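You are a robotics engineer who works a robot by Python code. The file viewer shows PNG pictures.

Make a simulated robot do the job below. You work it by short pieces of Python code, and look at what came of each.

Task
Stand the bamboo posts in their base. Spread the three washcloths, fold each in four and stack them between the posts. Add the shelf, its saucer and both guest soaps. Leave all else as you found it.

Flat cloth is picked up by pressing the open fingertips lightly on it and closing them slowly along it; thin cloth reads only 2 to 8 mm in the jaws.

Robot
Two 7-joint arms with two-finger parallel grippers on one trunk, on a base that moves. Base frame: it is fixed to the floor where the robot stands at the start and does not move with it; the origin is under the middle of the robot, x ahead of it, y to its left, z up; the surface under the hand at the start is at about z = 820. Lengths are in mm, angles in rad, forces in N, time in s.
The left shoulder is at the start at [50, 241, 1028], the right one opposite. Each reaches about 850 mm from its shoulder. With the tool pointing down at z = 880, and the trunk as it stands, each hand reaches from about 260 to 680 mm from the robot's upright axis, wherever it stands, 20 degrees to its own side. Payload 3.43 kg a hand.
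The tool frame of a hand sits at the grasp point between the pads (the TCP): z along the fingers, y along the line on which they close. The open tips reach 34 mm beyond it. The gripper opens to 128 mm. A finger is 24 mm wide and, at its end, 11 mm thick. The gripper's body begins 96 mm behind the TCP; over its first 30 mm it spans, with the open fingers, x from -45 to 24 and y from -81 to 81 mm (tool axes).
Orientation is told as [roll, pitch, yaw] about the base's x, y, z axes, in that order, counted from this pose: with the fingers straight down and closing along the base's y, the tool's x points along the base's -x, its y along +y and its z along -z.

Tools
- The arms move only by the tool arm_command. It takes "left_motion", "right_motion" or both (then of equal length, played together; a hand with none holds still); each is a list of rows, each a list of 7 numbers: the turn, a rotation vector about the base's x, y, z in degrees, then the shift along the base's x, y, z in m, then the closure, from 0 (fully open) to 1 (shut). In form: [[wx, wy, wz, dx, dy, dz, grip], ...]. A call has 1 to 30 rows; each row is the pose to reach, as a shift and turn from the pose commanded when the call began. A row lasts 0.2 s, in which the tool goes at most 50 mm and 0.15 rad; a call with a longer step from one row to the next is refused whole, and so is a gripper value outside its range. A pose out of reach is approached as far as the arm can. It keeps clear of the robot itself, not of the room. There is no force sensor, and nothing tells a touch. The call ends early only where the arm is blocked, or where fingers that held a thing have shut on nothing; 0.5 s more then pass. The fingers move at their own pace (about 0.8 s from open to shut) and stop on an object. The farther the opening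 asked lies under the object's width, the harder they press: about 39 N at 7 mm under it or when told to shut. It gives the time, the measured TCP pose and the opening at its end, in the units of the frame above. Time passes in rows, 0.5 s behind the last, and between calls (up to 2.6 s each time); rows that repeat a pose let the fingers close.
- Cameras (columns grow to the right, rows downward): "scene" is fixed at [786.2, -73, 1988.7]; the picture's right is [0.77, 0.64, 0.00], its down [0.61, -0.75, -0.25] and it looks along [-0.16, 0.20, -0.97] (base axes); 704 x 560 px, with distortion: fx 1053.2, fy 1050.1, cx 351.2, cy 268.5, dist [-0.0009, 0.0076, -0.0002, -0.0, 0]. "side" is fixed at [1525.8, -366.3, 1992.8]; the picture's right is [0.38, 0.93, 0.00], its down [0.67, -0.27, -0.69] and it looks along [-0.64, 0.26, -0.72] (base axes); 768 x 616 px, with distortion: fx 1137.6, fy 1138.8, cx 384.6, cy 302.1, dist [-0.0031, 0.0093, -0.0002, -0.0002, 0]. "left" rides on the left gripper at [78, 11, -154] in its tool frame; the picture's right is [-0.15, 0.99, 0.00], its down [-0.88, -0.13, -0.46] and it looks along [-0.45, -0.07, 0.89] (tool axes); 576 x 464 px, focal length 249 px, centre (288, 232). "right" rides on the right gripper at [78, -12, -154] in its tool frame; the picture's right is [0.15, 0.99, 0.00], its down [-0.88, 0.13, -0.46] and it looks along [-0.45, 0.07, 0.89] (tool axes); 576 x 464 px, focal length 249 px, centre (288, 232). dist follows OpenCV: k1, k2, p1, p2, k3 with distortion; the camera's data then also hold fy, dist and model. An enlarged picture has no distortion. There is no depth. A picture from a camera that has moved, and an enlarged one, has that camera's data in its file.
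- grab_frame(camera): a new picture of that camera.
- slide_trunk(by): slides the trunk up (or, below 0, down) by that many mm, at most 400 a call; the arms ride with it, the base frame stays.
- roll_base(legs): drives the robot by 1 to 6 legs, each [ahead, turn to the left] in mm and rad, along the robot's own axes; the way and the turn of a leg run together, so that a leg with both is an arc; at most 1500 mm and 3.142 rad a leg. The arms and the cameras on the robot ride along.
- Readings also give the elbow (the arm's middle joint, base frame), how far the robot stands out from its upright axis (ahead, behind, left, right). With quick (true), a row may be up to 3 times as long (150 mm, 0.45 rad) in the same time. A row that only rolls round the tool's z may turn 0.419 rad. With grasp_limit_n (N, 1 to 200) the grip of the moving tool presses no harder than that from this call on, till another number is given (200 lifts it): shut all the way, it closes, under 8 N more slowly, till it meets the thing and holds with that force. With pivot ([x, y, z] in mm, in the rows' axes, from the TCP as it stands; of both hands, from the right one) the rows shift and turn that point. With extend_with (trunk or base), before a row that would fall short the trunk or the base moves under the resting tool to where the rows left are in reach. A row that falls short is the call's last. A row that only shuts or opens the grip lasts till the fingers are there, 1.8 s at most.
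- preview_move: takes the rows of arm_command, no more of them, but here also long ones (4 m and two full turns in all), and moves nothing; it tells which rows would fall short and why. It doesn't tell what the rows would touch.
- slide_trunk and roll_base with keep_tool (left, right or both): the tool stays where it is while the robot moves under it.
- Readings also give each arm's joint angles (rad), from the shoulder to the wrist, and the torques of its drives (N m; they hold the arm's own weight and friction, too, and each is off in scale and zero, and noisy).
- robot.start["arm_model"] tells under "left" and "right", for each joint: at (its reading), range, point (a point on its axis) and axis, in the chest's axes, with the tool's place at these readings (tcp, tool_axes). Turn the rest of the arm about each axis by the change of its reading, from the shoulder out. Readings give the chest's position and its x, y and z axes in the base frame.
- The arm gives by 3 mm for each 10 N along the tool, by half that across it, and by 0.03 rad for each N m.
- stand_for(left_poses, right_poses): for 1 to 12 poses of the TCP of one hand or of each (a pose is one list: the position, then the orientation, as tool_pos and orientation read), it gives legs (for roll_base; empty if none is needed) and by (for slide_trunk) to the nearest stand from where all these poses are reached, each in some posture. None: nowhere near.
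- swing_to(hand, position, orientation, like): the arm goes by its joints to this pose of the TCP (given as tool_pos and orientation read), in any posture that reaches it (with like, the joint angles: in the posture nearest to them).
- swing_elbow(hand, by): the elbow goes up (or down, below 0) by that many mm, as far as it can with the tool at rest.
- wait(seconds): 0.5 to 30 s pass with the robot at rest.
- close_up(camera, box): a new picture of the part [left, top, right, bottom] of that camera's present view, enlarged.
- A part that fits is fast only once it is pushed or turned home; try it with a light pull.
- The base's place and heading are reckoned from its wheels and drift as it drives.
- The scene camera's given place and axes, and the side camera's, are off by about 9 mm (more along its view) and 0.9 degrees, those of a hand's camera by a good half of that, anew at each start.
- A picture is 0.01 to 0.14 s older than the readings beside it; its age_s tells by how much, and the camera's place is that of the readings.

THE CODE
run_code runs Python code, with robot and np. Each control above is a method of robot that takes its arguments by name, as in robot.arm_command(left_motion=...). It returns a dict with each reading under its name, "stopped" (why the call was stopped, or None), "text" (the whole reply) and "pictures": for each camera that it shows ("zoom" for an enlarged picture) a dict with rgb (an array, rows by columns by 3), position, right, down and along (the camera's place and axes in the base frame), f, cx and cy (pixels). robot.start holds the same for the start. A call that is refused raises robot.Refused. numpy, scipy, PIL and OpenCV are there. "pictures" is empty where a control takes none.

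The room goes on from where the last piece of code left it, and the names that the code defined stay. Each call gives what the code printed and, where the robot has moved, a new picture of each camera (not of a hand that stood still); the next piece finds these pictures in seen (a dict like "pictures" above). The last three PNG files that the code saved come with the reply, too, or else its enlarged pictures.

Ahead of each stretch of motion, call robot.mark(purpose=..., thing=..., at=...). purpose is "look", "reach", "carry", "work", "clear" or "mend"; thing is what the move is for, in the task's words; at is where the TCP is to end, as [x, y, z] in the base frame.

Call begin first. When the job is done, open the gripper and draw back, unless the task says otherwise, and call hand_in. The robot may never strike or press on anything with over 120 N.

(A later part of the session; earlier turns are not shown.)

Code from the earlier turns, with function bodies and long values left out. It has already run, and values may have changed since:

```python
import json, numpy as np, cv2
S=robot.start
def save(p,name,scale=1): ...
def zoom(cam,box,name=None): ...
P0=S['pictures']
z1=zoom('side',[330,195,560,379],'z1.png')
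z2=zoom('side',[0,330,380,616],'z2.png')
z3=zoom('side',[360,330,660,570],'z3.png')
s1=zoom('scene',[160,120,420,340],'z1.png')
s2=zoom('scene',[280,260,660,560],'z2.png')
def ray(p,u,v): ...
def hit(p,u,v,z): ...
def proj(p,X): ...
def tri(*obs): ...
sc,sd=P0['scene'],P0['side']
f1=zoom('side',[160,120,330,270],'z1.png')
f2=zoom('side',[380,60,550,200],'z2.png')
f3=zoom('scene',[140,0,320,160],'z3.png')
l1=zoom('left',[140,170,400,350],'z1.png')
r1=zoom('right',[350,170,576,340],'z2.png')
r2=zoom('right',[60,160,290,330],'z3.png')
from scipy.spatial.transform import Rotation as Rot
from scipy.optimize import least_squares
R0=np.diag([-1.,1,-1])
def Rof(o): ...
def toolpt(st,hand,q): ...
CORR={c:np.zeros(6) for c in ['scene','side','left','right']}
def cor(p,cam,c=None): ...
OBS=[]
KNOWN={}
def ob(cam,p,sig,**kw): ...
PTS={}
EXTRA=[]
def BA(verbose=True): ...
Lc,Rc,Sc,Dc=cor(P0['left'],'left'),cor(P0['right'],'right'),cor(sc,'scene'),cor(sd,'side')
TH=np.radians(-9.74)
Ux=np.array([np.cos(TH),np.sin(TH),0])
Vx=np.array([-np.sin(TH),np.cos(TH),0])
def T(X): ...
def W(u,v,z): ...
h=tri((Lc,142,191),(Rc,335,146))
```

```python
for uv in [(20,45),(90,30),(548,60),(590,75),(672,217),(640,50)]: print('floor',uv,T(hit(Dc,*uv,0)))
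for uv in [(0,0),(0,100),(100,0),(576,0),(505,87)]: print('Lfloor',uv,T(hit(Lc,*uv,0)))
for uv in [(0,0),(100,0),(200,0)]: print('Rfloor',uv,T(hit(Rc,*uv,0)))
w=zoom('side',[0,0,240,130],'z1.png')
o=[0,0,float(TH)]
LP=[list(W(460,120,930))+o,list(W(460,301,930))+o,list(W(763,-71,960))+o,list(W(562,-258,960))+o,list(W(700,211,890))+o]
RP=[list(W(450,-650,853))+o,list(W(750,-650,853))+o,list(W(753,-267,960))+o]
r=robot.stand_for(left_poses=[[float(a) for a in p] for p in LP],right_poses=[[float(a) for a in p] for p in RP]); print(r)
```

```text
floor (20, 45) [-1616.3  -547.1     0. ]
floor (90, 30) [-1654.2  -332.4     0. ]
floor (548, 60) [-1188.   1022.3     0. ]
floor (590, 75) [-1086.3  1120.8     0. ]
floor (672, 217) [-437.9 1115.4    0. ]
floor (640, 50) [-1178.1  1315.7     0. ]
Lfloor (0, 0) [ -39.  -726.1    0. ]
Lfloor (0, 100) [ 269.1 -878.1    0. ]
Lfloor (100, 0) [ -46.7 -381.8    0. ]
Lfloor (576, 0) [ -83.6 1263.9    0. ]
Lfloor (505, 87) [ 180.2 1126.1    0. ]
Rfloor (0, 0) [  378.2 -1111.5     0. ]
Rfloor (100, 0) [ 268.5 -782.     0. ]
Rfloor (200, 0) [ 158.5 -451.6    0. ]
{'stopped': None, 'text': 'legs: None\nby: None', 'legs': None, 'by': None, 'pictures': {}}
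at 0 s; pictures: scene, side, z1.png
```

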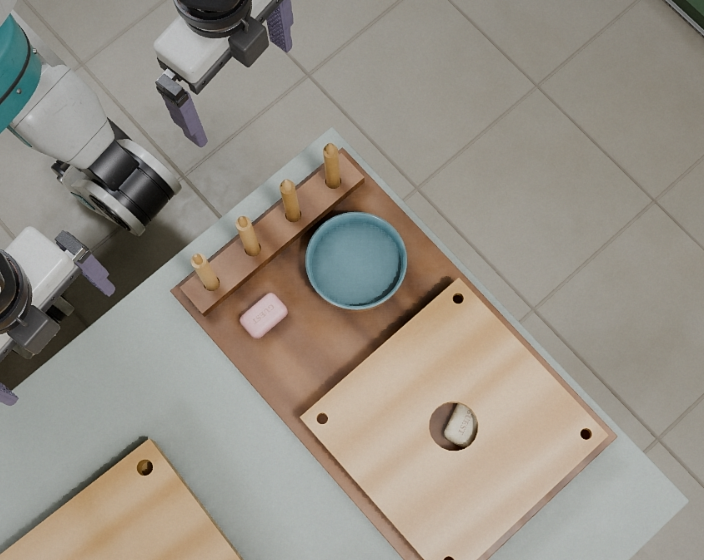

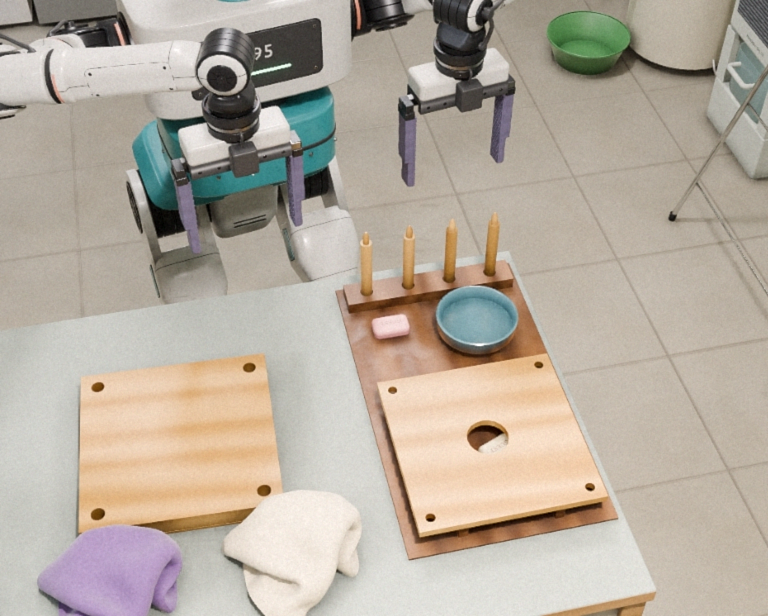

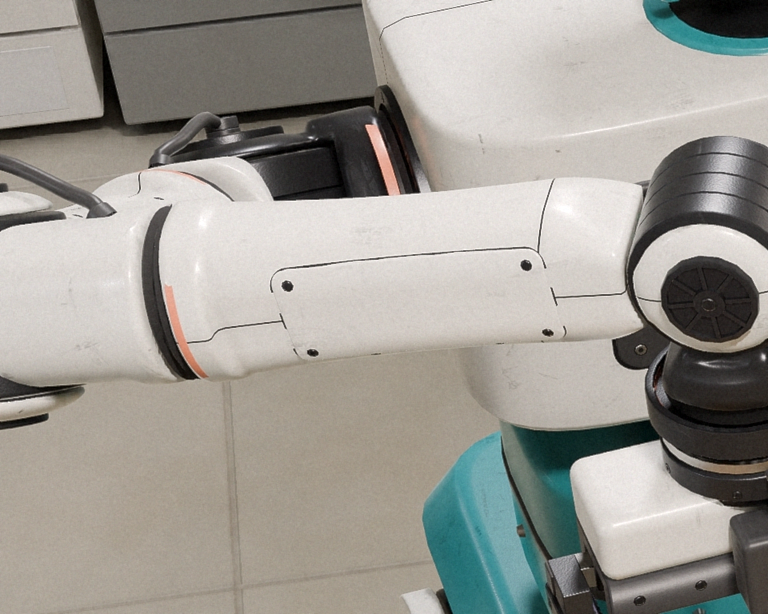

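```python
AM=S['arm_model']
def fk(hand,q,chest=None):
    m=AM[hand];R=np.eye(3);t=np.zeros(3);pts=[]
    for i in range(7):
        a=np.array(m['axis'][i]);a=a/np.linalg.norm(a);p=np.array(m['point'][i])
        pts.append(R@p+t)
        Ri=Rot.from_rotvec(a*(q[i]-m['at'][i])).as_matrix()
        t=t+R@(p-Ri@p);R=R@Ri
    tcp=R@np.array(m['tcp'])+t;Rt=R@np.array(m['tool_axes']).T
    pts=np.array(pts)
    if chest is not None:
        c,A=chest; return A@tcp+c,A@Rt,pts@A.T+c
    return tcp,Rt,pts
def chest_of(st): return np.array(st['chest position']),np.array(st['chest axes']).T
def ik(hand,pos,R,q0,chest,wreg=2.0):
    rg=np.array(AM[hand]['range'])
    def f(q):
        p,Rt,_=fk(hand,q,chest)
        return np.r_[p-pos,300*Rot.from_matrix(Rt@R.T).as_rotvec(),wreg*(q-q0)]
    s=least_squares(f,np.clip(q0,rg[:,0]+.03,rg[:,1]-.03),bounds=(rg[:,0]+.02,rg[:,1]-.02))
    return s.x,np.linalg.norm(s.fun[:6])
def brief(r):
    global ST
    ST=r
    print('t',r['t'],'stopped',r['stopped'])
    for h in ['left','right']:
        print(h,r[h+'_tool_pos'],r[h+'_orientation'],'w',r[h+'_gripper_width'],'q',r[h+'_joint angles'],'elb',r[h+'_elbow'])
    print('base',r['robot x, y, heading'],'chest',r['chest position'])
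robot.mark(purpose='reach',thing='bamboo posts',at=[561,-107,1078])
r=robot.slide_trunk(by=100); brief(r)
r=robot.roll_base(legs=[[0,float(np.radians(-89.5))]]); brief(r); print(r['text'])
```

```text
t 1.8 stopped None
left [387.7, 209.4, 1077.5] [0.0, 0.0, -0.002] w 128.0 q [2.239, 0.836, -1.778, 1.902, 2.086, -1.71, 1.054] elb [227.0, 458.0, 1262.0]
right [426.4, -111.0, 1095.8] [-0.002, 0.0, 0.0] w 128.0 q [2.161, 0.497, -1.695, 1.63, -1.045, 1.703, -2.007] elb [286.0, -372.0, 1283.0]
base [3.3, -1.4, -0.004] chest [0.2, 0.0, 1127.7]
t 5.8 stopped None
left [208.5, -388.6, 1078.6] [0.002, 0.0, -1.574] w 128.0 q [2.239, 0.834, -1.777, 1.899, 2.086, -1.714, 1.052] elb [457.0, -228.0, 1263.0]
right [-112.2, -426.2, 1096.5] [0.0, 0.0, -1.572] w 128.0 q [2.161, 0.497, -1.695, 1.628, -1.045, 1.705, -2.009] elb [-373.0, -284.0, 1283.0]
base [0.9, -2.5, -1.576] chest [-0.1, 0.0, 1127.7]
t: 5.8
left_tool_pos: [208.5, -388.6, 1078.6]
left_orientation: [0.002, 0.0, -1.574]
left_gripper_width: 128.0
left_joint angles: [2.239, 0.834, -1.777, 1.899, 2.086, -1.714, 1.052]
left_joint torques: [9.25, -2.3, 5.21, -2.29, -0.09, -0.16, -0.03]
left_elbow: [457.0, -228.0, 1263.0]
right_tool_pos: [-112.2, -426.2, 1096.5]
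right_orientation: [0.0, 0.0, -1.572]
right_gripper_width: 128.0
right_joint angles: [2.161, 0.497, -1.695, 1.628, -1.045, 1.705, -2.009]
right_joint torques: [12.33, -0.2, 5.78, -3.22, -0.03, 0.08, -0.08]
right_elbow: [-373.0, -284.0, 1283.0]
trunk travel left (down, up): [-299.0, 102.0]
robot x, y, heading: [0.9, -2.5, -1.576]
stands out: [470.0, 280.0, 520.0, 440.0]
chest position: [-0.1, 0.0, 1127.7]
chest axes: [[-0.0026, -1.0, 0.0], [1.0, -0.0026, 0.0001], [-0.0001, 0.0, 1.0]]
at 6 s; pictures: scene, right, left, side
```

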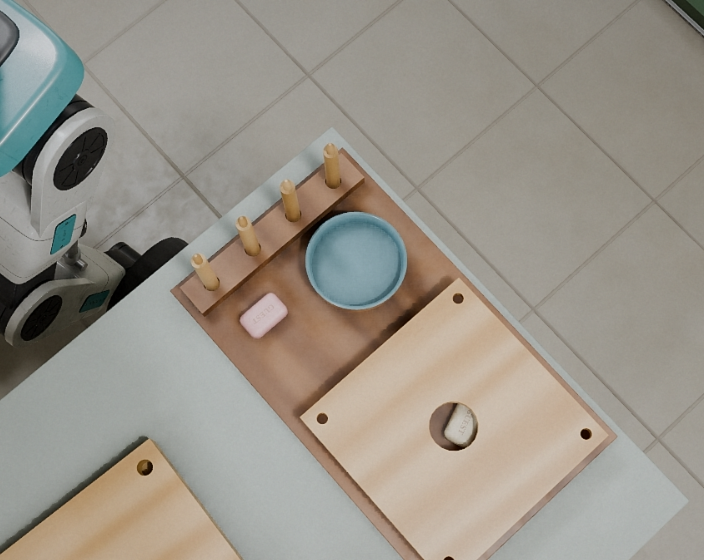

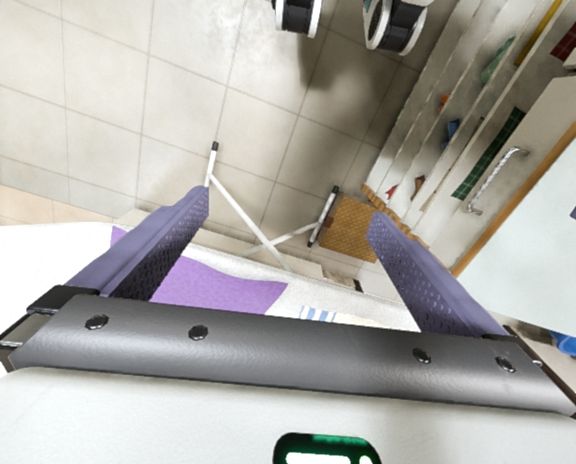

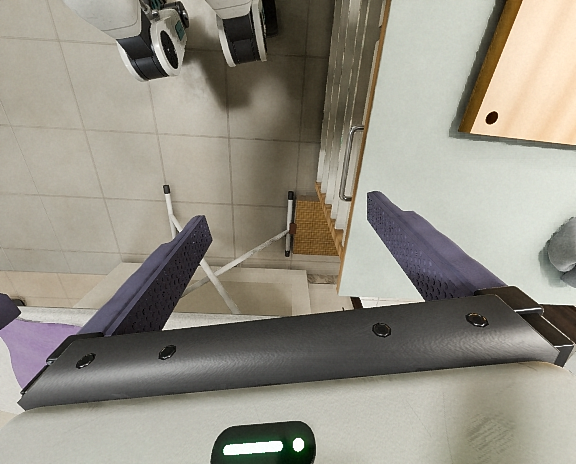

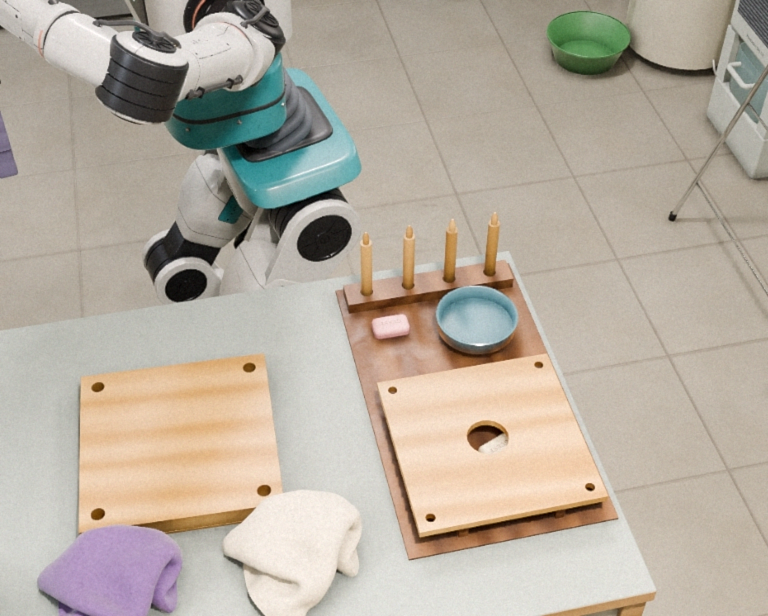

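```python
P1=dict(seen)
Lc,Rc=cor(seen['left'],'left'),cor(seen['right'],'right')
for uv in [(339,295),(420,302),(385,30)]: print('tab L',T(hit(Lc,*uv,819)))
for uv in [(458,276),(570,330)]: print('tab R',T(hit(Rc,*uv,819)))
print('b2',T(hit(Lc,491.5,117.5,848.5)),T(PTS['b2']))
print('grey',T(hit(Lc,545,250,825)),T(hit(Lc,560,283,825)),T(hit(Lc,572,218,825)))
for a,b in [((166,187),(215,144)),((291,193),(335,188)),((288,255),(310,246)),((80,325),(287,283))]:
    x=tri((Lc,*a),(Rc,*b)); print(T(x[0]),x[1])
for z in (850,900):
  print([T(hit(Rc,*uv,z)) for uv in [(0,226),(112,223),(290,272),(400,305)]],[T(hit(Lc,*uv,z)) for uv in [(20,306),(150,313),(270,315)]])
for z in (100,200): print('wheel',hit(cor(seen['scene'],'scene'),175,240,z),hit(cor(seen['scene'],'scene'),115,295,z))
w=zoom('right',[400,220,576,400],'z1.png')
w=zoom('left',[400,180,576,340],'z2.png')
w=zoom('scene',[0,180,220,380],'z3.png')
```

```text
tab L [ 385.8 -622.7  819. ]
tab L [ 562.8 -639.   819. ]
tab L [ 396.3 -176.   819. ]
tab R [ 382.7 -563.9  819. ]
tab R [ 745.4 -618.7  819. ]
b2 [ 554.7 -276.2  848.5] [ 562.  -258.   848.3]
grey [ 762.5 -501.5  825. ] [ 831.1 -578.4  825. ] [ 778.4 -435.1  825. ]
[-334.8 -639.3    7.9] [2.6, 2.6]
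[ 295.2 -664.8   -9.3] [2.4, 2.4]
[  285.9 -1018.9    23.3] [4.0, 4.0]
[  -6.3 -548.4  990.1] [11.6, 11.6]
[array([-487. , -706.5,  850. ]), array([-300.2, -639.3,  850. ]), array([  30.2, -643.1,  850. ]), array([ 279.4, -652.7,  850. ])] [array([-259.3, -635.1,  850. ]), array([  -3.6, -649.6,  850. ]), array([ 241.1, -651. ,  850. ])]
[array([-434. , -663.4,  900. ]), array([-270.7, -604.7,  900. ]), array([  17.9, -608.1,  900. ]), array([ 235.7, -616.4,  900. ])] [array([-189.6, -586.7,  900. ]), array([  32.4, -599.3,  900. ]), array([ 244.9, -600.5,  900. ])]
wheel [165.7 135.2 100. ] [149.  -13.2 100. ]
wheel [198.7 124.  200. ] [182.9 -16.5 200. ]
at 6 s; pictures: z1.png, z2.png, z3.png
```

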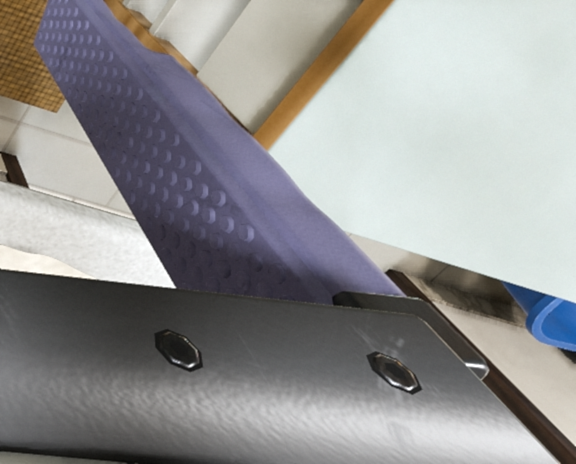

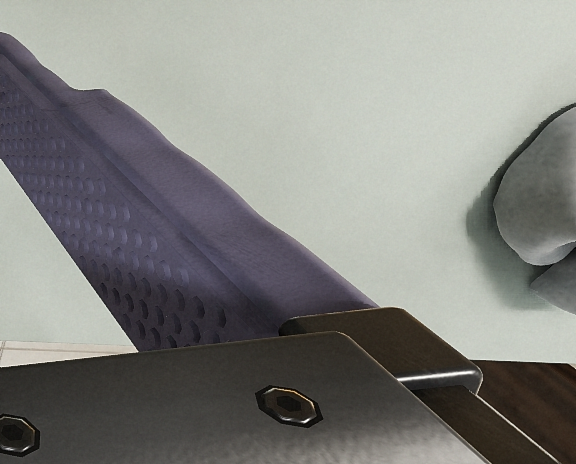

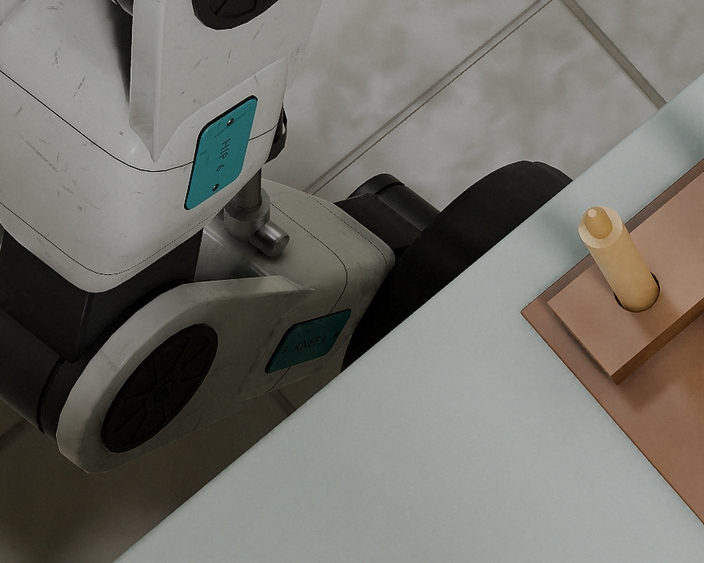

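```python
robot.mark(purpose='reach',thing='bamboo posts',at=[522,-163,1078])
r=robot.roll_base(legs=[[185,0],[172,float(np.radians(80.6))]]); brief(r); print(r['stands out'])
```

```text
t 14.8 stopped stopped in leg 2: the robot was blocked (the scanner: something stands in the base's way); the commanded pose is now the measured one
left [514.8, -172.1, 1078.4] [0.002, 0.0, -0.18] w 128.0 q [2.239, 0.836, -1.775, 1.901, 2.086, -1.714, 1.054] elb [401.0, 101.0, 1262.0]
right [496.3, -494.6, 1096.8] [-0.002, 0.0, -0.178] w 128.0 q [2.161, 0.497, -1.693, 1.627, -1.045, 1.707, -2.009] elb [311.0, -726.0, 1283.0]
base [97.9, -308.9, -0.177] chest [96.1, -309.8, 1127.7]
[470.0, 280.0, 520.0, 440.0]
at 15 s; pictures: scene, right, left, side
```

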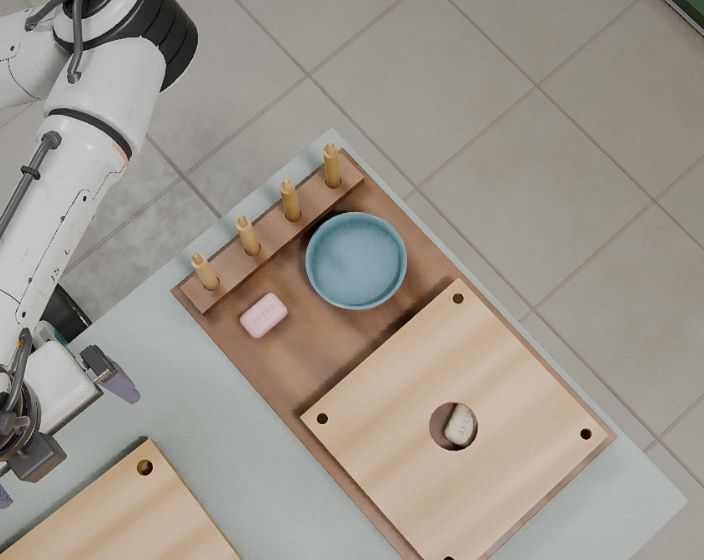

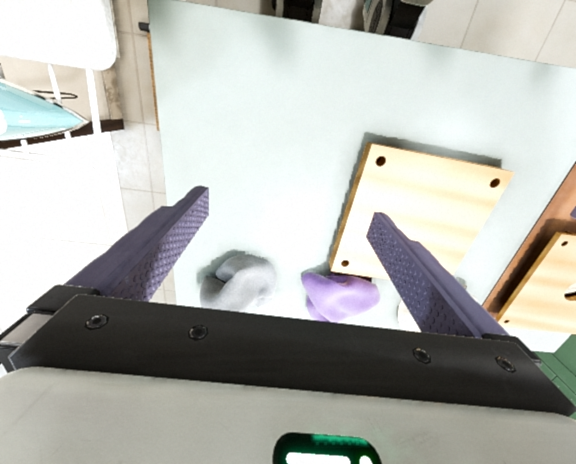

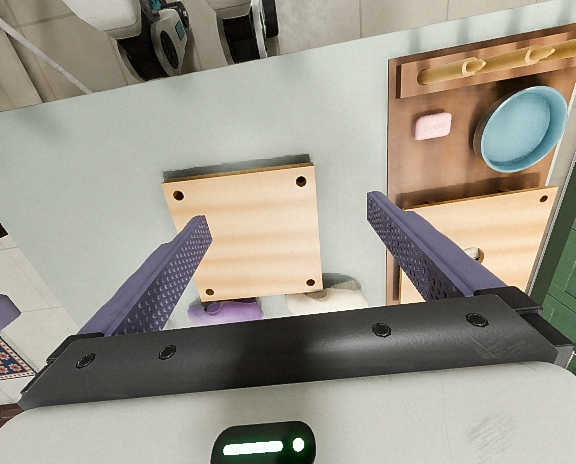

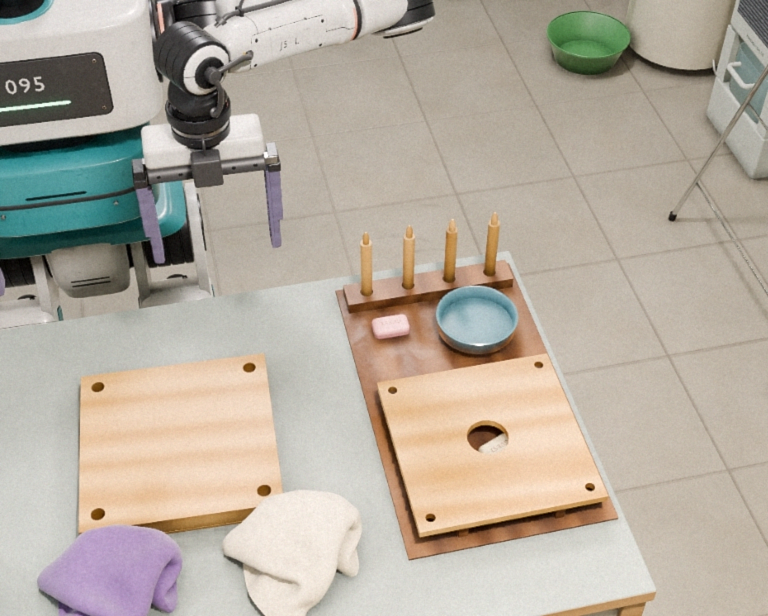

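```python
P2=dict(seen); ST2=ST
la=zoom('left',[150,140,350,310],'z1.png')
lb=zoom('left',[376,20,576,220],'z2.png')
ra=zoom('right',[320,120,530,290],'z3.png')
```

```text
at 15 s; pictures: z1.png, z2.png, z3.png
```

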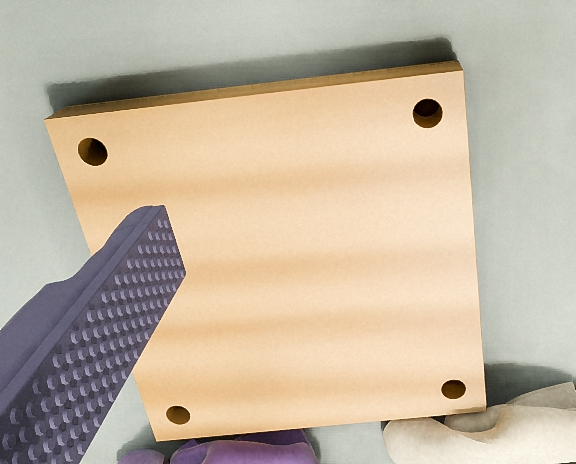

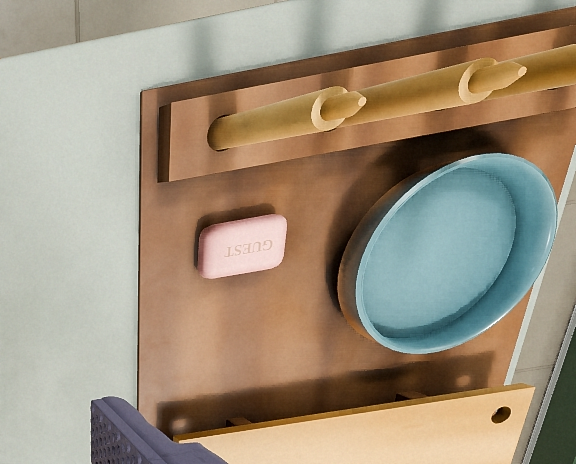

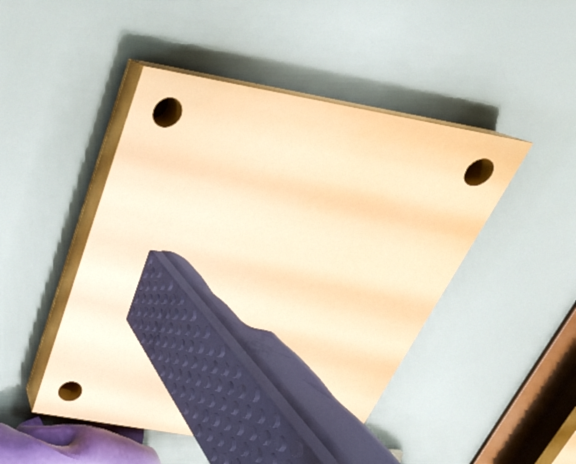

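```python
fa=zoom('side',[125,135,295,275],'z1.png')
rb=zoom('right',[190,225,390,335],'z2.png')
rc=zoom('right',[0,0,220,180],'z3.png')
```

```text
at 15 s; pictures: z1.png, z2.png, z3.png
```

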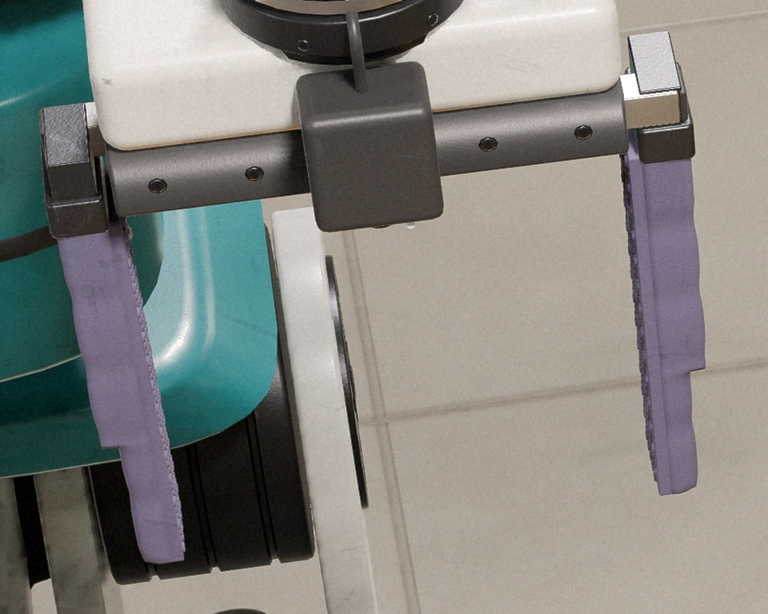

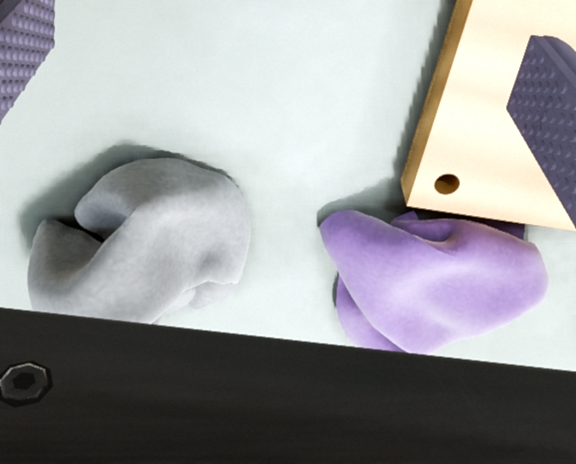

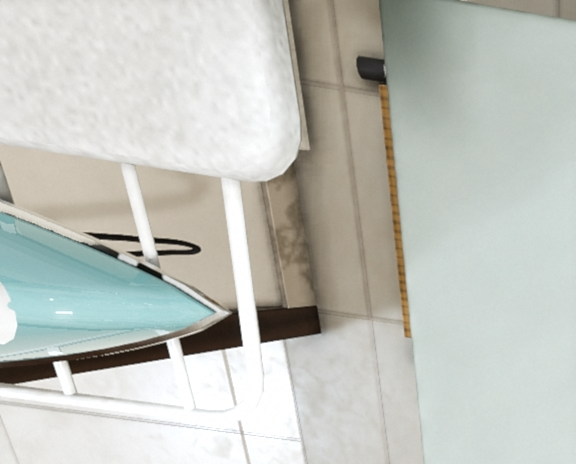

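```python
from scipy import ndimage as ndi
def blob(p,u,v,rad,frac=0.5,ch=None,show=False):
    a=p['rgb'].astype(float); g=a[...,2] if ch is None else a[...,ch]
    u0,v0=int(u-rad),int(v-rad); sub=g[max(v0,0):v0+2*rad+1,max(u0,0):u0+2*rad+1]; u0=max(u0,0);v0=max(v0,0)
    K=4; sub=cv2.resize(sub,None,fx=K,fy=K,interpolation=cv2.INTER_CUBIC)
    hi=np.percentile(sub,75); lo=np.percentile(sub,8)
    m=sub<lo+(hi-lo)*frac
    lab,n=ndi.label(m); k=lab[int((v-v0)*K),int((u-u0)*K)]
    m=ndi.binary_fill_holes(lab==k)
    c=max(cv2.findContours(m.astype(np.uint8),cv2.RETR_EXTERNAL,cv2.CHAIN_APPROX_NONE)[0],key=len)
    (x,y),(A,B),ang=cv2.fitEllipse(c)
    if show: print('blob',round((x+.5)/K+u0,1),round((y+.5)/K+v0,1),round(A/K,1),round(B/K,1))
    return ((x+.5)/K+u0,(y+.5)/K+v0)
G=np.zeros(3)
for o in OBS: o[1]['old']=True
KNOWN0=dict(KNOWN); KNOWN={}
def Gm(g):
    R=Rot.from_euler('z',g[2]).as_matrix(); return R,np.array([g[0],g[1],0])
def cor(p,cam,c=None,g=None):
    c=CORR[cam] if c is None else c; g=G if g is None else g
    R=np.stack([p['right'],p['down'],p['along']],1).astype(float)
    U,_,Vt=np.linalg.svd(R);R=U@Vt
    R2=R@Rot.from_rotvec(c[3:]).as_matrix(); pos=np.array(p['position'])+R@c[:3]
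    if cam in('scene','side') or p.get('old'):
        A,t=Gm(g); R2=A@R2; pos=A@pos+t
    q=dict(p);q['position']=pos;q['right'],q['down'],q['along']=R2.T
    return q
def BA(verbose=True):
    global G
    cams=['scene','side','left','right']
    from collections import Counter
    cnt=Counter(o[2] for o in OBS)
    names=sorted(n for n in cnt if cnt[n]>1 or n in KNOWN or n in KNOWN0)
    x0=[CORR[c] for c in cams]+[G]
    for n in names:
        if n in PTS: x0.append(PTS[n])
        elif n in KNOWN: x0.append(KNOWN[n][0])
        else: x0.append(tri(*[(cor(o[1],o[0]),o[3],o[4]) for o in OBS if o[2]==n])[0])
    x0=np.concatenate(x0); idx={n:27+3*i for i,n in enumerate(names)}
    use=[o for o in OBS if o[2] in idx]
    def res(x,det=False):
        r=[];cache={};g=x[24:27]
        for cam,p,n,u,v,s in use:
            k=id(p)
            if k not in cache: cache[k]=cor(p,cam,x[6*cams.index(cam):][:6],g)
            r.append((proj(cache[k],x[idx[n]:idx[n]+3])-[u,v])/s)
        if det: return r
        for i,c in enumerate(cams):
            sg=np.array([5,5,8,.009,.009,.009]) if i<2 else np.array([3,3,3,.0055,.0055,.0055])
            r.append(x[6*i:6*i+6]/sg)
        A,t=Gm(g)
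        for n in names:
            if n in KNOWN: r.append((x[idx[n]:idx[n]+3]-KNOWN[n][0])/KNOWN[n][1])
            if n in KNOWN0: r.append((x[idx[n]:idx[n]+3]-(A@KNOWN0[n][0]+t))/KNOWN0[n][1])
        P={n:x[idx[n]:idx[n]+3] for n in names}
        for f in EXTRA: r.append(np.atleast_1d(f(P)))
        return np.concatenate(r)
    sol=least_squares(res,x0,x_scale='jac',loss='soft_l1',f_scale=2)
    x=sol.x;G=x[24:27].copy()
    for i,c in enumerate(cams): CORR[c]=x[6*i:6*i+6].copy()
    for n in names: PTS[n]=x[idx[n]:idx[n]+3].copy()
    if verbose:
        for c in cams: print(c,CORR[c][:3],np.degrees(CORR[c][3:]).round(2).tolist())
        print('G',G[:2],np.degrees(G[2]))
        d=res(x,True); print('rms',np.sqrt(np.mean(np.square(d))))
        for o,r in zip(use,d):
            if np.linalg.norm(r)>2: print('  big',o[0],o[2],r*o[5])
B=lambda p,u,v,r=24: blob(p,u,v,r,show=True)
ob('left',la,0.8,b1=B(la,428,113),b2=B(la,93,152),b3=B(la,453,389,20),b4=B(la,178,414,20),bc1=(463,70),bc2=(45,120),bc3=(486,411),bc4=(157,441))
ob('right',ra,0.8,b1=B(ra,479,172),b2=B(ra,167,112),b4=B(ra,70,391,20),bc1=(533,143),bc2=(143,66),bc4=(32,412))
ob('side',z2,1.0,b3=B(z2,533.5,353.5),b4=B(z2,197.5,401.5),bc4=(159,439))
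ob('left',lb,1.2,tip1=(363,101),tip2=(523,71),rc1=(171,102),rc2=(170,181),tray1=(141,90),sh2=B(lb,501,414,14),sc1=(179,443),sc2=(534,386))
ob('side',fa,2,L2mf=(185,560),L2pf=(660,495))
for s,y in [('m',-64.8),('p',64.8)]: KNOWN['L2'+s+'f']=(toolpt(ST2,'left',[-12,y,34]),1.0)
EXTRA[:]=[lambda P:np.array([P[n][2]-P['b1'][2] for n in ['b2','b3','b4','bc1','bc2','bc4']])/0.3,
          lambda P:(P['b1']+P['b4']-P['b2']-P['b3'])/0.3]
BA()
for n in PTS:
    if n[0] not in 'LR': print(n,PTS[n])
for a,b in [('b1','b2'),('b1','b3'),('b2','b4'),('b3','b4'),('sh1','sh2'),('sh2','sh3'),('bc1','bc2')]: print(a,b,np.linalg.norm(PTS[a]-PTS[b]))
```

```text
blob 427.6 113.4 29.0 29.8
blob 92.7 151.8 25.4 31.2
blob 453.6 389.4 19.0 24.4
blob 178.3 415.1 17.9 24.0
blob 479.0 172.2 22.1 33.0
blob 167.4 112.4 26.5 31.8
blob 70.2 391.3 18.5 23.5
blob 533.6 353.8 23.3 28.8
blob 197.6 401.8 23.2 29.9
blob 501.4 415.1 12.7 21.8
scene [-0.9  4.2 11.4] [0.1, -0.6, 0.89]
side [ 2.3 -1.3  4.6] [0.24, 0.14, 0.15]
left [ 0.8 -1.4  1. ] [0.55, 0.01, -0.06]
right [-3.6 -1.7  3.6] [-0.34, 0.27, -0.07]
G [-10.9  -7.2] 0.5828436259176696
rms 0.4327960134867002
b1 [ 543.4 -159.   849. ]
b2 [ 502.7 -351.   849. ]
bc1 [ 526.7 -133.1  848.9]
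bc2 [ 477.1 -367.7  848.8]
rc1 [438.9  11.3 841.5]
rc2 [478.5   5.5 841.6]
rc3 [516.4 241.7 841.1]
rc4 [477.1 248.2 840.9]
rh1 [463.5  37.9 840.8]
rh2 [473.2  97.  841.2]
rh3 [482.4 156.5 841. ]
rh4 [491.9 215.8 840.7]
sc1 [638.4 -15.5 860.6]
sc2 [674.2 211.9 858.4]
sc3 [901.3 175.7 858.8]
sh1 [656.9  -1.3 859.3]
sh2 [688.1 192.5 859.5]
sh3 [881.8 161.8 859.4]
tab1 [441.2 273.5 817.8]
tab2 [1013.7  180.7  812.9]
tip1 [463.   38.1 954.4]
tip2 [472.6  97.4 954.6]
tip3 [482.3 156.8 954.9]
tip4 [491.1 216.3 954. ]
tray1 [427.4   3.5 821.8]
tray2 [468.7 260.  822. ]
tray3 [913.6 188.4 822.5]
b3 [ 735.8 -199.5  849. ]
b4 [ 695.1 -391.6  849. ]
bc4 [ 712.  -417.5  849. ]
b1 b2 196.34959630811548
b1 b3 196.65746097319123
b2 b4 196.62435562170427
b3 b4 196.3864525511016
sh1 sh2 196.29789519631214
sh2 sh3 196.0770487727845
bc1 bc2 239.77589235146178
at 15 s; pictures: none, as the robot has not moved
```

```python
TH=np.radians(-9.16); Ux=np.array([np.cos(TH),np.sin(TH),0]); Vx=np.array([-np.sin(TH),np.cos(TH),0])
for n in ['b1','b2','b3','b4','tip1','tip4','sh1','sh2','sh3','tab1','tab2']: print(n,T(PTS[n]))
print('robot',T(ST['chest position']))
def Ro(yaw=0,tilt=0,roll=0,spin=0):
    # yaw (deg, from the counter's u axis), tilt forward (deg), roll: fingers lean to the left (deg), spin about tool z
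    return Rot.from_euler('z',TH+np.radians(yaw)).as_matrix()@Rot.from_euler('y',-np.radians(tilt)).as_matrix()@Rot.from_euler('x',np.radians(roll)).as_matrix()@R0@Rot.from_euler('z',np.radians(spin)).as_matrix()
def gw(w): return float(np.clip(1-w/128,0,1))
CMD={}
def sync(st,hands=('left','right')):
    for h in hands:
        g=CMD[h][2] if h in CMD else 0.0
        CMD[h]=(np.array(st[h+'_tool_pos'],float),Rof(st[h+'_orientation']),g)
sync(ST)
def WP(p=None,R=None,g=None,v=45,w=0.135,r=40,stop=False,hold=0,gat=0.0): return dict(p=None if p is None else np.array(p,float),R=R,g=g,v=v,w=w,r=r,stop=stop,hold=hold,gat=gat)
def plan(hand,wps,start=None,acc=22.):
    p,R,g=CMD[hand] if start is None else start
    out=[];run=[dict(p=p,R=R,g=g,r=0)]
    def flush(run):
        if len(run)<2: return []
        n=len(run); Ls=[np.linalg.norm(run[i+1]['p']-run[i]['p']) for i in range(n-1)]
        rv=[Rot.from_matrix(run[i+1]['R']@run[i]['R'].T).as_rotvec() for i in range(n-1)]
        if sum(Ls)<1e-6 and sum(np.linalg.norm(x) for x in rv)<1e-6: return [(run[-1]['p'],run[-1]['R'],run[-1]['g'])]
        def lin(s):
            i=min(int(s),n-2);t=s-i; return run[i]['p']+(run[i+1]['p']-run[i]['p'])*t
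        ss=np.linspace(0,n-1,200*(n-1)+1);P=np.array([lin(s) for s in ss])
        for i in range(1,n-1):
            rr=min(run[i]['r'],Ls[i-1]*.5 if i>1 else Ls[i-1]*.9,Ls[i]*.5 if i<n-2 else Ls[i]*.9)
            if rr<1: continue
            a,b=i-rr/Ls[i-1],i+rr/Ls[i]; A,Bb,C=lin(a),run[i]['p'],lin(b)
            for k in np.where((ss>a)&(ss<b))[0]:
                t=.5*(ss[k]-a)/(i-a) if ss[k]<i else .5+.5*(ss[k]-i)/(b-i)
                P[k]=(1-t)**2*A+2*t*(1-t)*Bb+t*t*C
        seg=np.minimum(((ss[1:]+ss[:-1])/2).astype(int),n-2)
        dl=np.linalg.norm(np.diff(P,axis=0),axis=1); da=np.array([np.linalg.norm(rv[i]) for i in seg])*np.diff(ss)
        d=np.maximum(np.maximum(dl,da*330),1e-6)
        vm=np.array([min(run[i+1]['v']*d[k]/max(dl[k],1e-9),run[i+1]['w']*d[k]/max(da[k],1e-9),50) for k,i in enumerate(seg)])
        v=np.r_[6,np.minimum(vm[1:],vm[:-1]),4.]; v[0]=min(v[0],vm[0]); v[-1]=min(v[-1],vm[-1])
        for k in range(len(d)): v[k+1]=min(v[k+1],np.sqrt(v[k]**2+2*acc*d[k]))
        for k in range(len(d))[::-1]: v[k]=min(v[k],np.sqrt(v[k+1]**2+2*acc*d[k]))
        t=np.r_[0,np.cumsum(2*d/(v[1:]+v[:-1]))]; N=max(1,int(np.ceil(t[-1]-.05)))
        res=[]
        for j in range(1,N+1):
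            s=np.interp(t[-1]*j/N,t,ss); i=min(int(s-1e-9),n-2); f=s-i
            pp=np.array([np.interp(s,ss,P[:,c]) for c in range(3)])
            res.append((pp,Rot.from_rotvec(rv[i]*f).as_matrix()@run[i]['R'],run[i+1]['g'] if f>=run[i+1]['gat']-1e-6 else run[i]['g']))
        return res
    for w_ in wps:
        w_=dict(w_);last=run[-1]
        for k in 'pRg':
            if w_[k] is None: w_[k]=last[k]
        run.append(w_)
        if w_['stop'] or w_['hold']:
            out+=flush(run); out+=[(w_['p'],w_['R'],w_['g'])]*w_['hold']; run=[dict(p=w_['p'],R=w_['R'],g=w_['g'],r=0)]
    out+=flush(run)
    return out
def torows(hand,poses):
    p0,Rr,_=CMD[hand]
    return [[float(x) for x in np.r_[np.degrees(Rot.from_matrix(R@Rr.T).as_rotvec()),(p-p0)/1000,g]] for p,R,g in poses]
def pad(L,Rr):
    n=max(len(L or []),len(Rr or []))
    return [None if x is None else list(x)+[x[-1]]*(n-len(x)) for x in (L,Rr)]
def prev(L=None,Rr=None):
    L,Rr=pad(L,Rr); n=len(L or Rr); idx=np.unique(np.linspace(0,n-1,min(n,30)).round().astype(int))
    kw={}
    if L: kw['left_motion']=torows('left',[L[i] for i in idx])
    if Rr: kw['right_motion']=torows('right',[Rr[i] for i in idx])
    r=robot.preview_move(**kw); print(n,'rows:',r['text']); return r
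def run(L=None,Rr=None,quiet=False,**kw2):
    global ST
    L,Rr=pad(L,Rr); n=len(L or Rr); k=int(np.ceil(n/30)); cuts=np.linspace(0,n,k+1).round().astype(int)
    for a,b in zip(cuts[:-1],cuts[1:]):
        kw=dict(kw2)
        if L: kw['left_motion']=torows('left',L[a:b])
        if Rr: kw['right_motion']=torows('right',Rr[a:b])
        r=robot.arm_command(**kw); ST=r
        for h,X in (('left',L),('right',Rr)):
            if X: CMD[h]=X[b-1]
        if r['stopped']:
            print('STOPPED',r['stopped']); sync(r,[h for h,X in (('left',L),('right',Rr)) if X]); rep(r); raise RuntimeError('stopped')
    if not quiet: rep(r,[h for h,X in (('left',L),('right',Rr)) if X])
    return r
def rep(r,hands=('left','right')):
    for h in hands:
        p=np.array(r[h+'_tool_pos']); e=Rot.from_matrix(Rof(r[h+'_orientation'])@CMD[h][1].T).as_rotvec()
        print('t',r['t'],h,'uvz',T(p),'err',T(p-CMD[h][0]),np.degrees(e),'w',r[h+'_gripper_width'],'q',np.round(r[h+'_joint angles'],2).tolist(),'elb',T(r[h+'_elbow']),'tq',r[h+'_joint torques'])
def mark(purpose,thing,at): robot.mark(purpose=purpose,thing=thing,at=[float(round(x,1)) for x in at])
Z=np.array([0,0,1.])
ZG=922
Rp=Ro(0,15); g1=np.r_[PTS['tip1'][:2]*.7+PTS['rh1'][:2]*.3,ZG]
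A=plan('left',[WP(g1+Z*110,Rp,gw(44)),WP(g1+Z*50,v=30)])
prev(A)
Bp=plan('left',[WP(g1,Rp),WP(g1+Z*60),WP(np.r_[PTS['b4'][:2],ZG+50],Ro(-20,15)),WP(np.r_[PTS['b4'][:2],ZG])])
prev(Bp)
```

```text
b1 [561.8 -70.4 849. ]
b2 [ 552.2 -266.5  849. ]
b3 [758.2 -79.8 849. ]
b4 [ 748.6 -276.   849. ]
tip1 [451.1 111.3 954.4]
tip4 [450.4 291.8 954. ]
sh1 [648.7 103.3 859.3]
sh2 [648.7 299.6 859.5]
sh3 [844.8 300.1 859.4]
tab1 [392.1 340.2 817.8]
tab2 [972.  339.7 812.9]
robot [ 144.2 -290.6 1127.7]
8 rows: every row is in reach
20 rows: every row is in reach
at 15 s; pictures: scene, side
```

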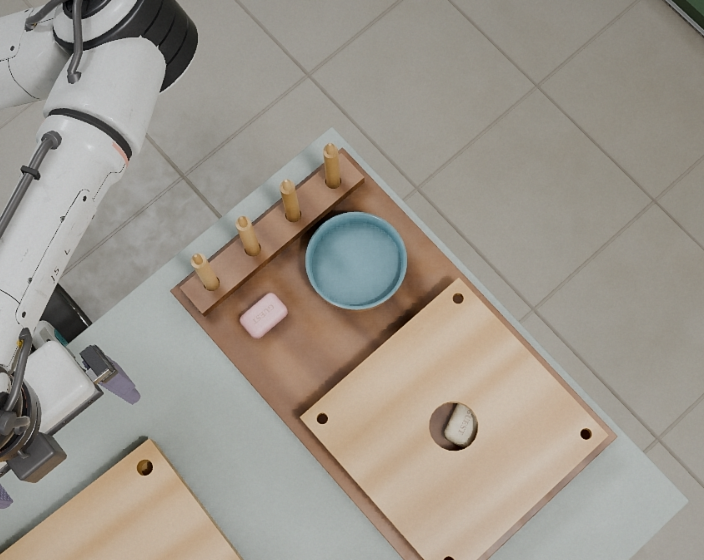

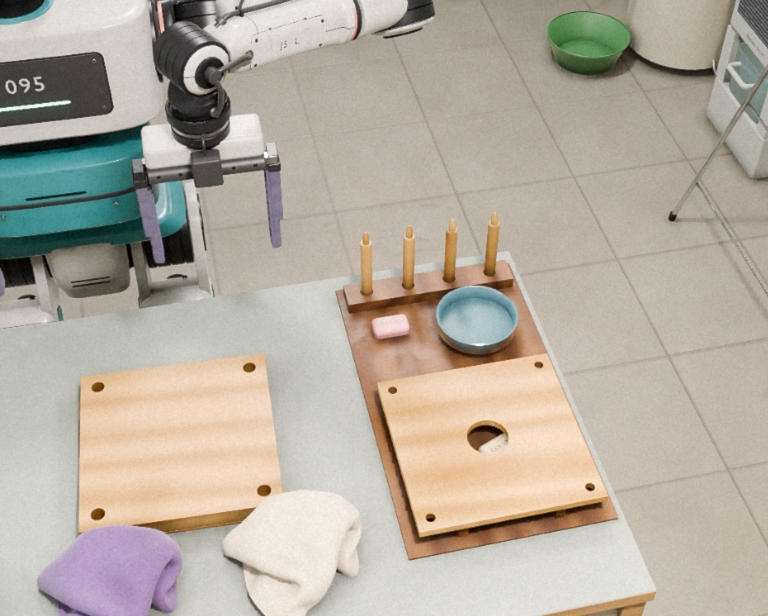

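```python
mark('reach','bamboo post 1',g1+Z*50)
A=plan('left',[WP(g1+Z*115,Rp,gw(44)),WP(g1+Z*50,v=30)])
Bq=plan('right',[WP(W(730,-520,1010),Ro(0,25),v=30,w=.08)])
r=run(A,Bq)
lz=zoom('left',[200,120,400,300],'z1.png')
rz=zoom('right',[170,90,400,290],'z2.png')
Lc=cor(lz,'left')
for n in ['tip1','rh1','tip2','rh2']: print(n,proj(Lc,PTS[n]))
```

```text
t 17.1 left uvz [451.7 111.3 972. ] err [0.5 0.1 0. ] [-0.2  0.  -0. ] w 44.2 q [2.27, 1.86, -1.85, 2.39, 1.59, -1.76, 0.57] elb [ 154.7  252.9 1078. ] tq [2.53, -7.05, 4.74, -0.24, -0.14, 0.04, 0.06]
t 17.1 right uvz [ 730.5 -520.1 1009.8] err [ 0.5 -0.1 -0.2] [-0.2  0.2  0.1] w 128.0 q [1.98, 0.72, -1.84, 1.61, -1.6, 1.28, -2.27] elb [ 414.1 -727.4 1219. ] tq [14.82, -0.82, 6.39, -1.55, -0.49, -0.23, 0.01]
tip1 [250.4 258.7]
rh1 [243.   90.1]
tip2 [462.3 231. ]
rh2 [386.3  69.5]
at 17 s; pictures: scene, right, left, side, z1.png, z2.png
```

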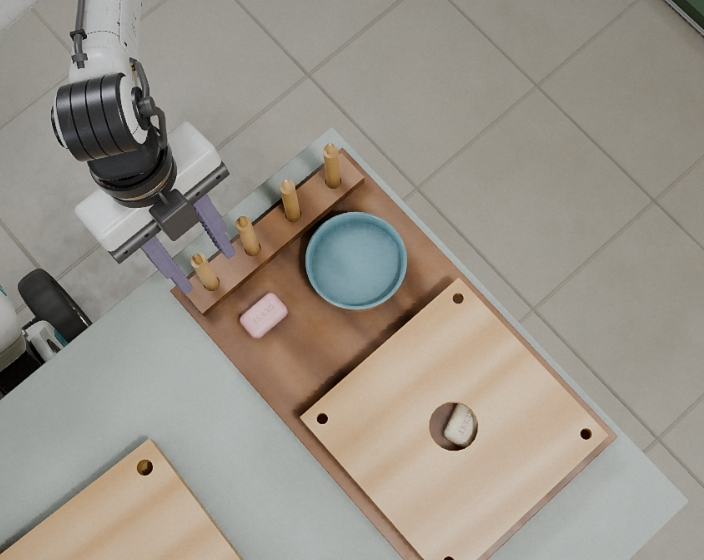

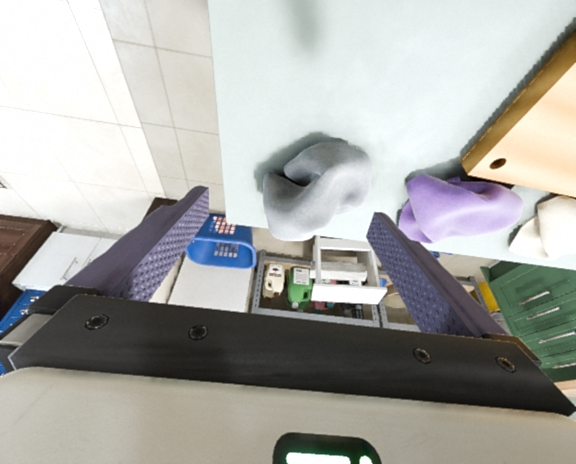

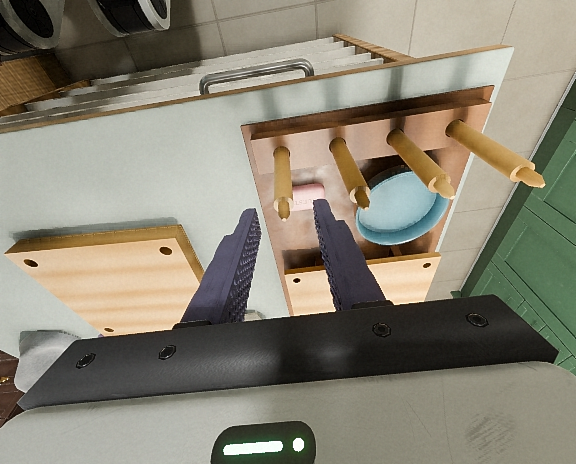

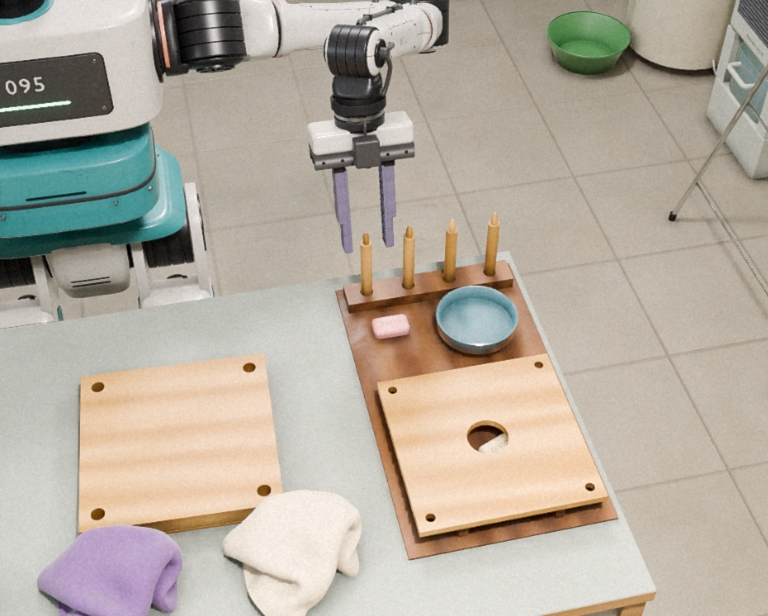

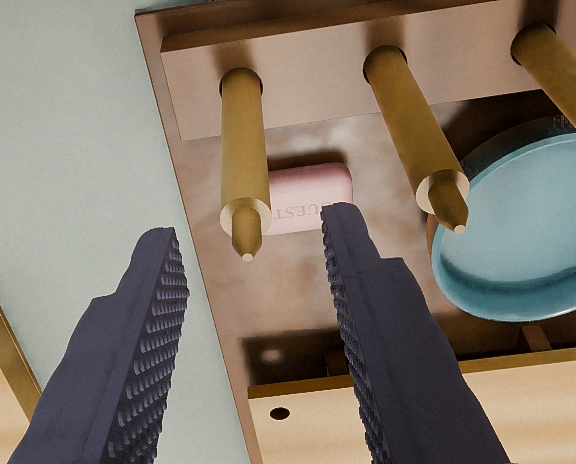

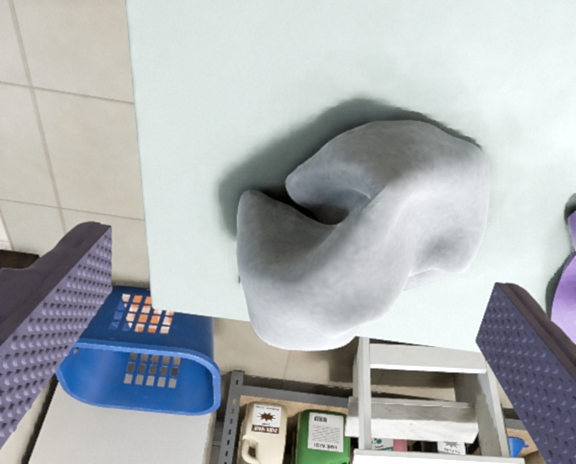

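```python
P3=dict(seen); ST3=ST
ob('left',lz,1.2,tip1=(247,257.5),tip2=(459.5,228.5),rh1=(241,89),rh2=(385,67),rc1=(161,53),tray1=(135,14),sh1=B(lz,280,414,16))
lz2=zoom('left',[0,215,200,345]); 
Lc=cor(lz2,'left')
ob('left',lz2,1.2,**{n:B(lz2,*proj(Lc,PTS[n]),26) for n in ['b1','b2']})
rz2=zoom('right',[450,120,550,200]); Rc=cor(rz2,'right')
ob('right',rz2,2,b4=B(rz2,*proj(Rc,PTS['b4']),60))
BA()
for n in ['b1','b2','b3','b4','tip1','rh1','tip2','rh2']: print(n,PTS[n])
g1=np.r_[PTS['tip1'][:2]*.7+PTS['rh1'][:2]*.3,ZG]
mark('reach','bamboo post 1',g1)
r=run(plan('left',[WP(g1,v=25,stop=True),WP(g=1.0)]),grasp_limit_n=30)
lz=zoom('left',[220,130,360,270],'z1.png')
```

```text
blob 279.8 413.7 12.0 19.6
blob 477.5 148.2 22.8 38.0
blob 88.8 183.7 18.2 44.1
blob 276.5 253.0 53.7 107.9
scene [-0.6  4.8 14.7] [0.15, -0.64, 0.81]
side [ 3.8 -1.7  9. ] [0.24, 0.09, 0.09]
left [ 0.5 -1.2  1.8] [0.7, 0.03, -0.23]
right [-3.4 -1.3  4.4] [-0.25, 0.32, -0.2]
G [-11.8  -8.5] 0.6130479276718505
rms 0.4415359851836746
b1 [ 542.4 -159.2  849. ]
b2 [ 502.3 -350.9  849.1]
b3 [ 734.2 -199.   849. ]
b4 [ 694.  -390.7  849. ]
tip1 [462.   37.2 954.2]
rh1 [462.2  37.  840.7]
tip2 [471.3  96.4 954.1]
rh2 [471.6  96.2 840.7]
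t 19.7 left uvz [449.9 109.9 922. ] err [-0.3 -0.3  0. ] [-0.1  0.   0. ] w 14.9 q [2.2, 1.93, -1.98, 2.43, 1.44, -1.63, 0.54] elb [ 134.3  247.5 1066. ] tq [2.05, -6.02, 4.69, 0.52, -0.18, 0.15, 0.01]
at 20 s; pictures: scene, left, side, z1.png
```

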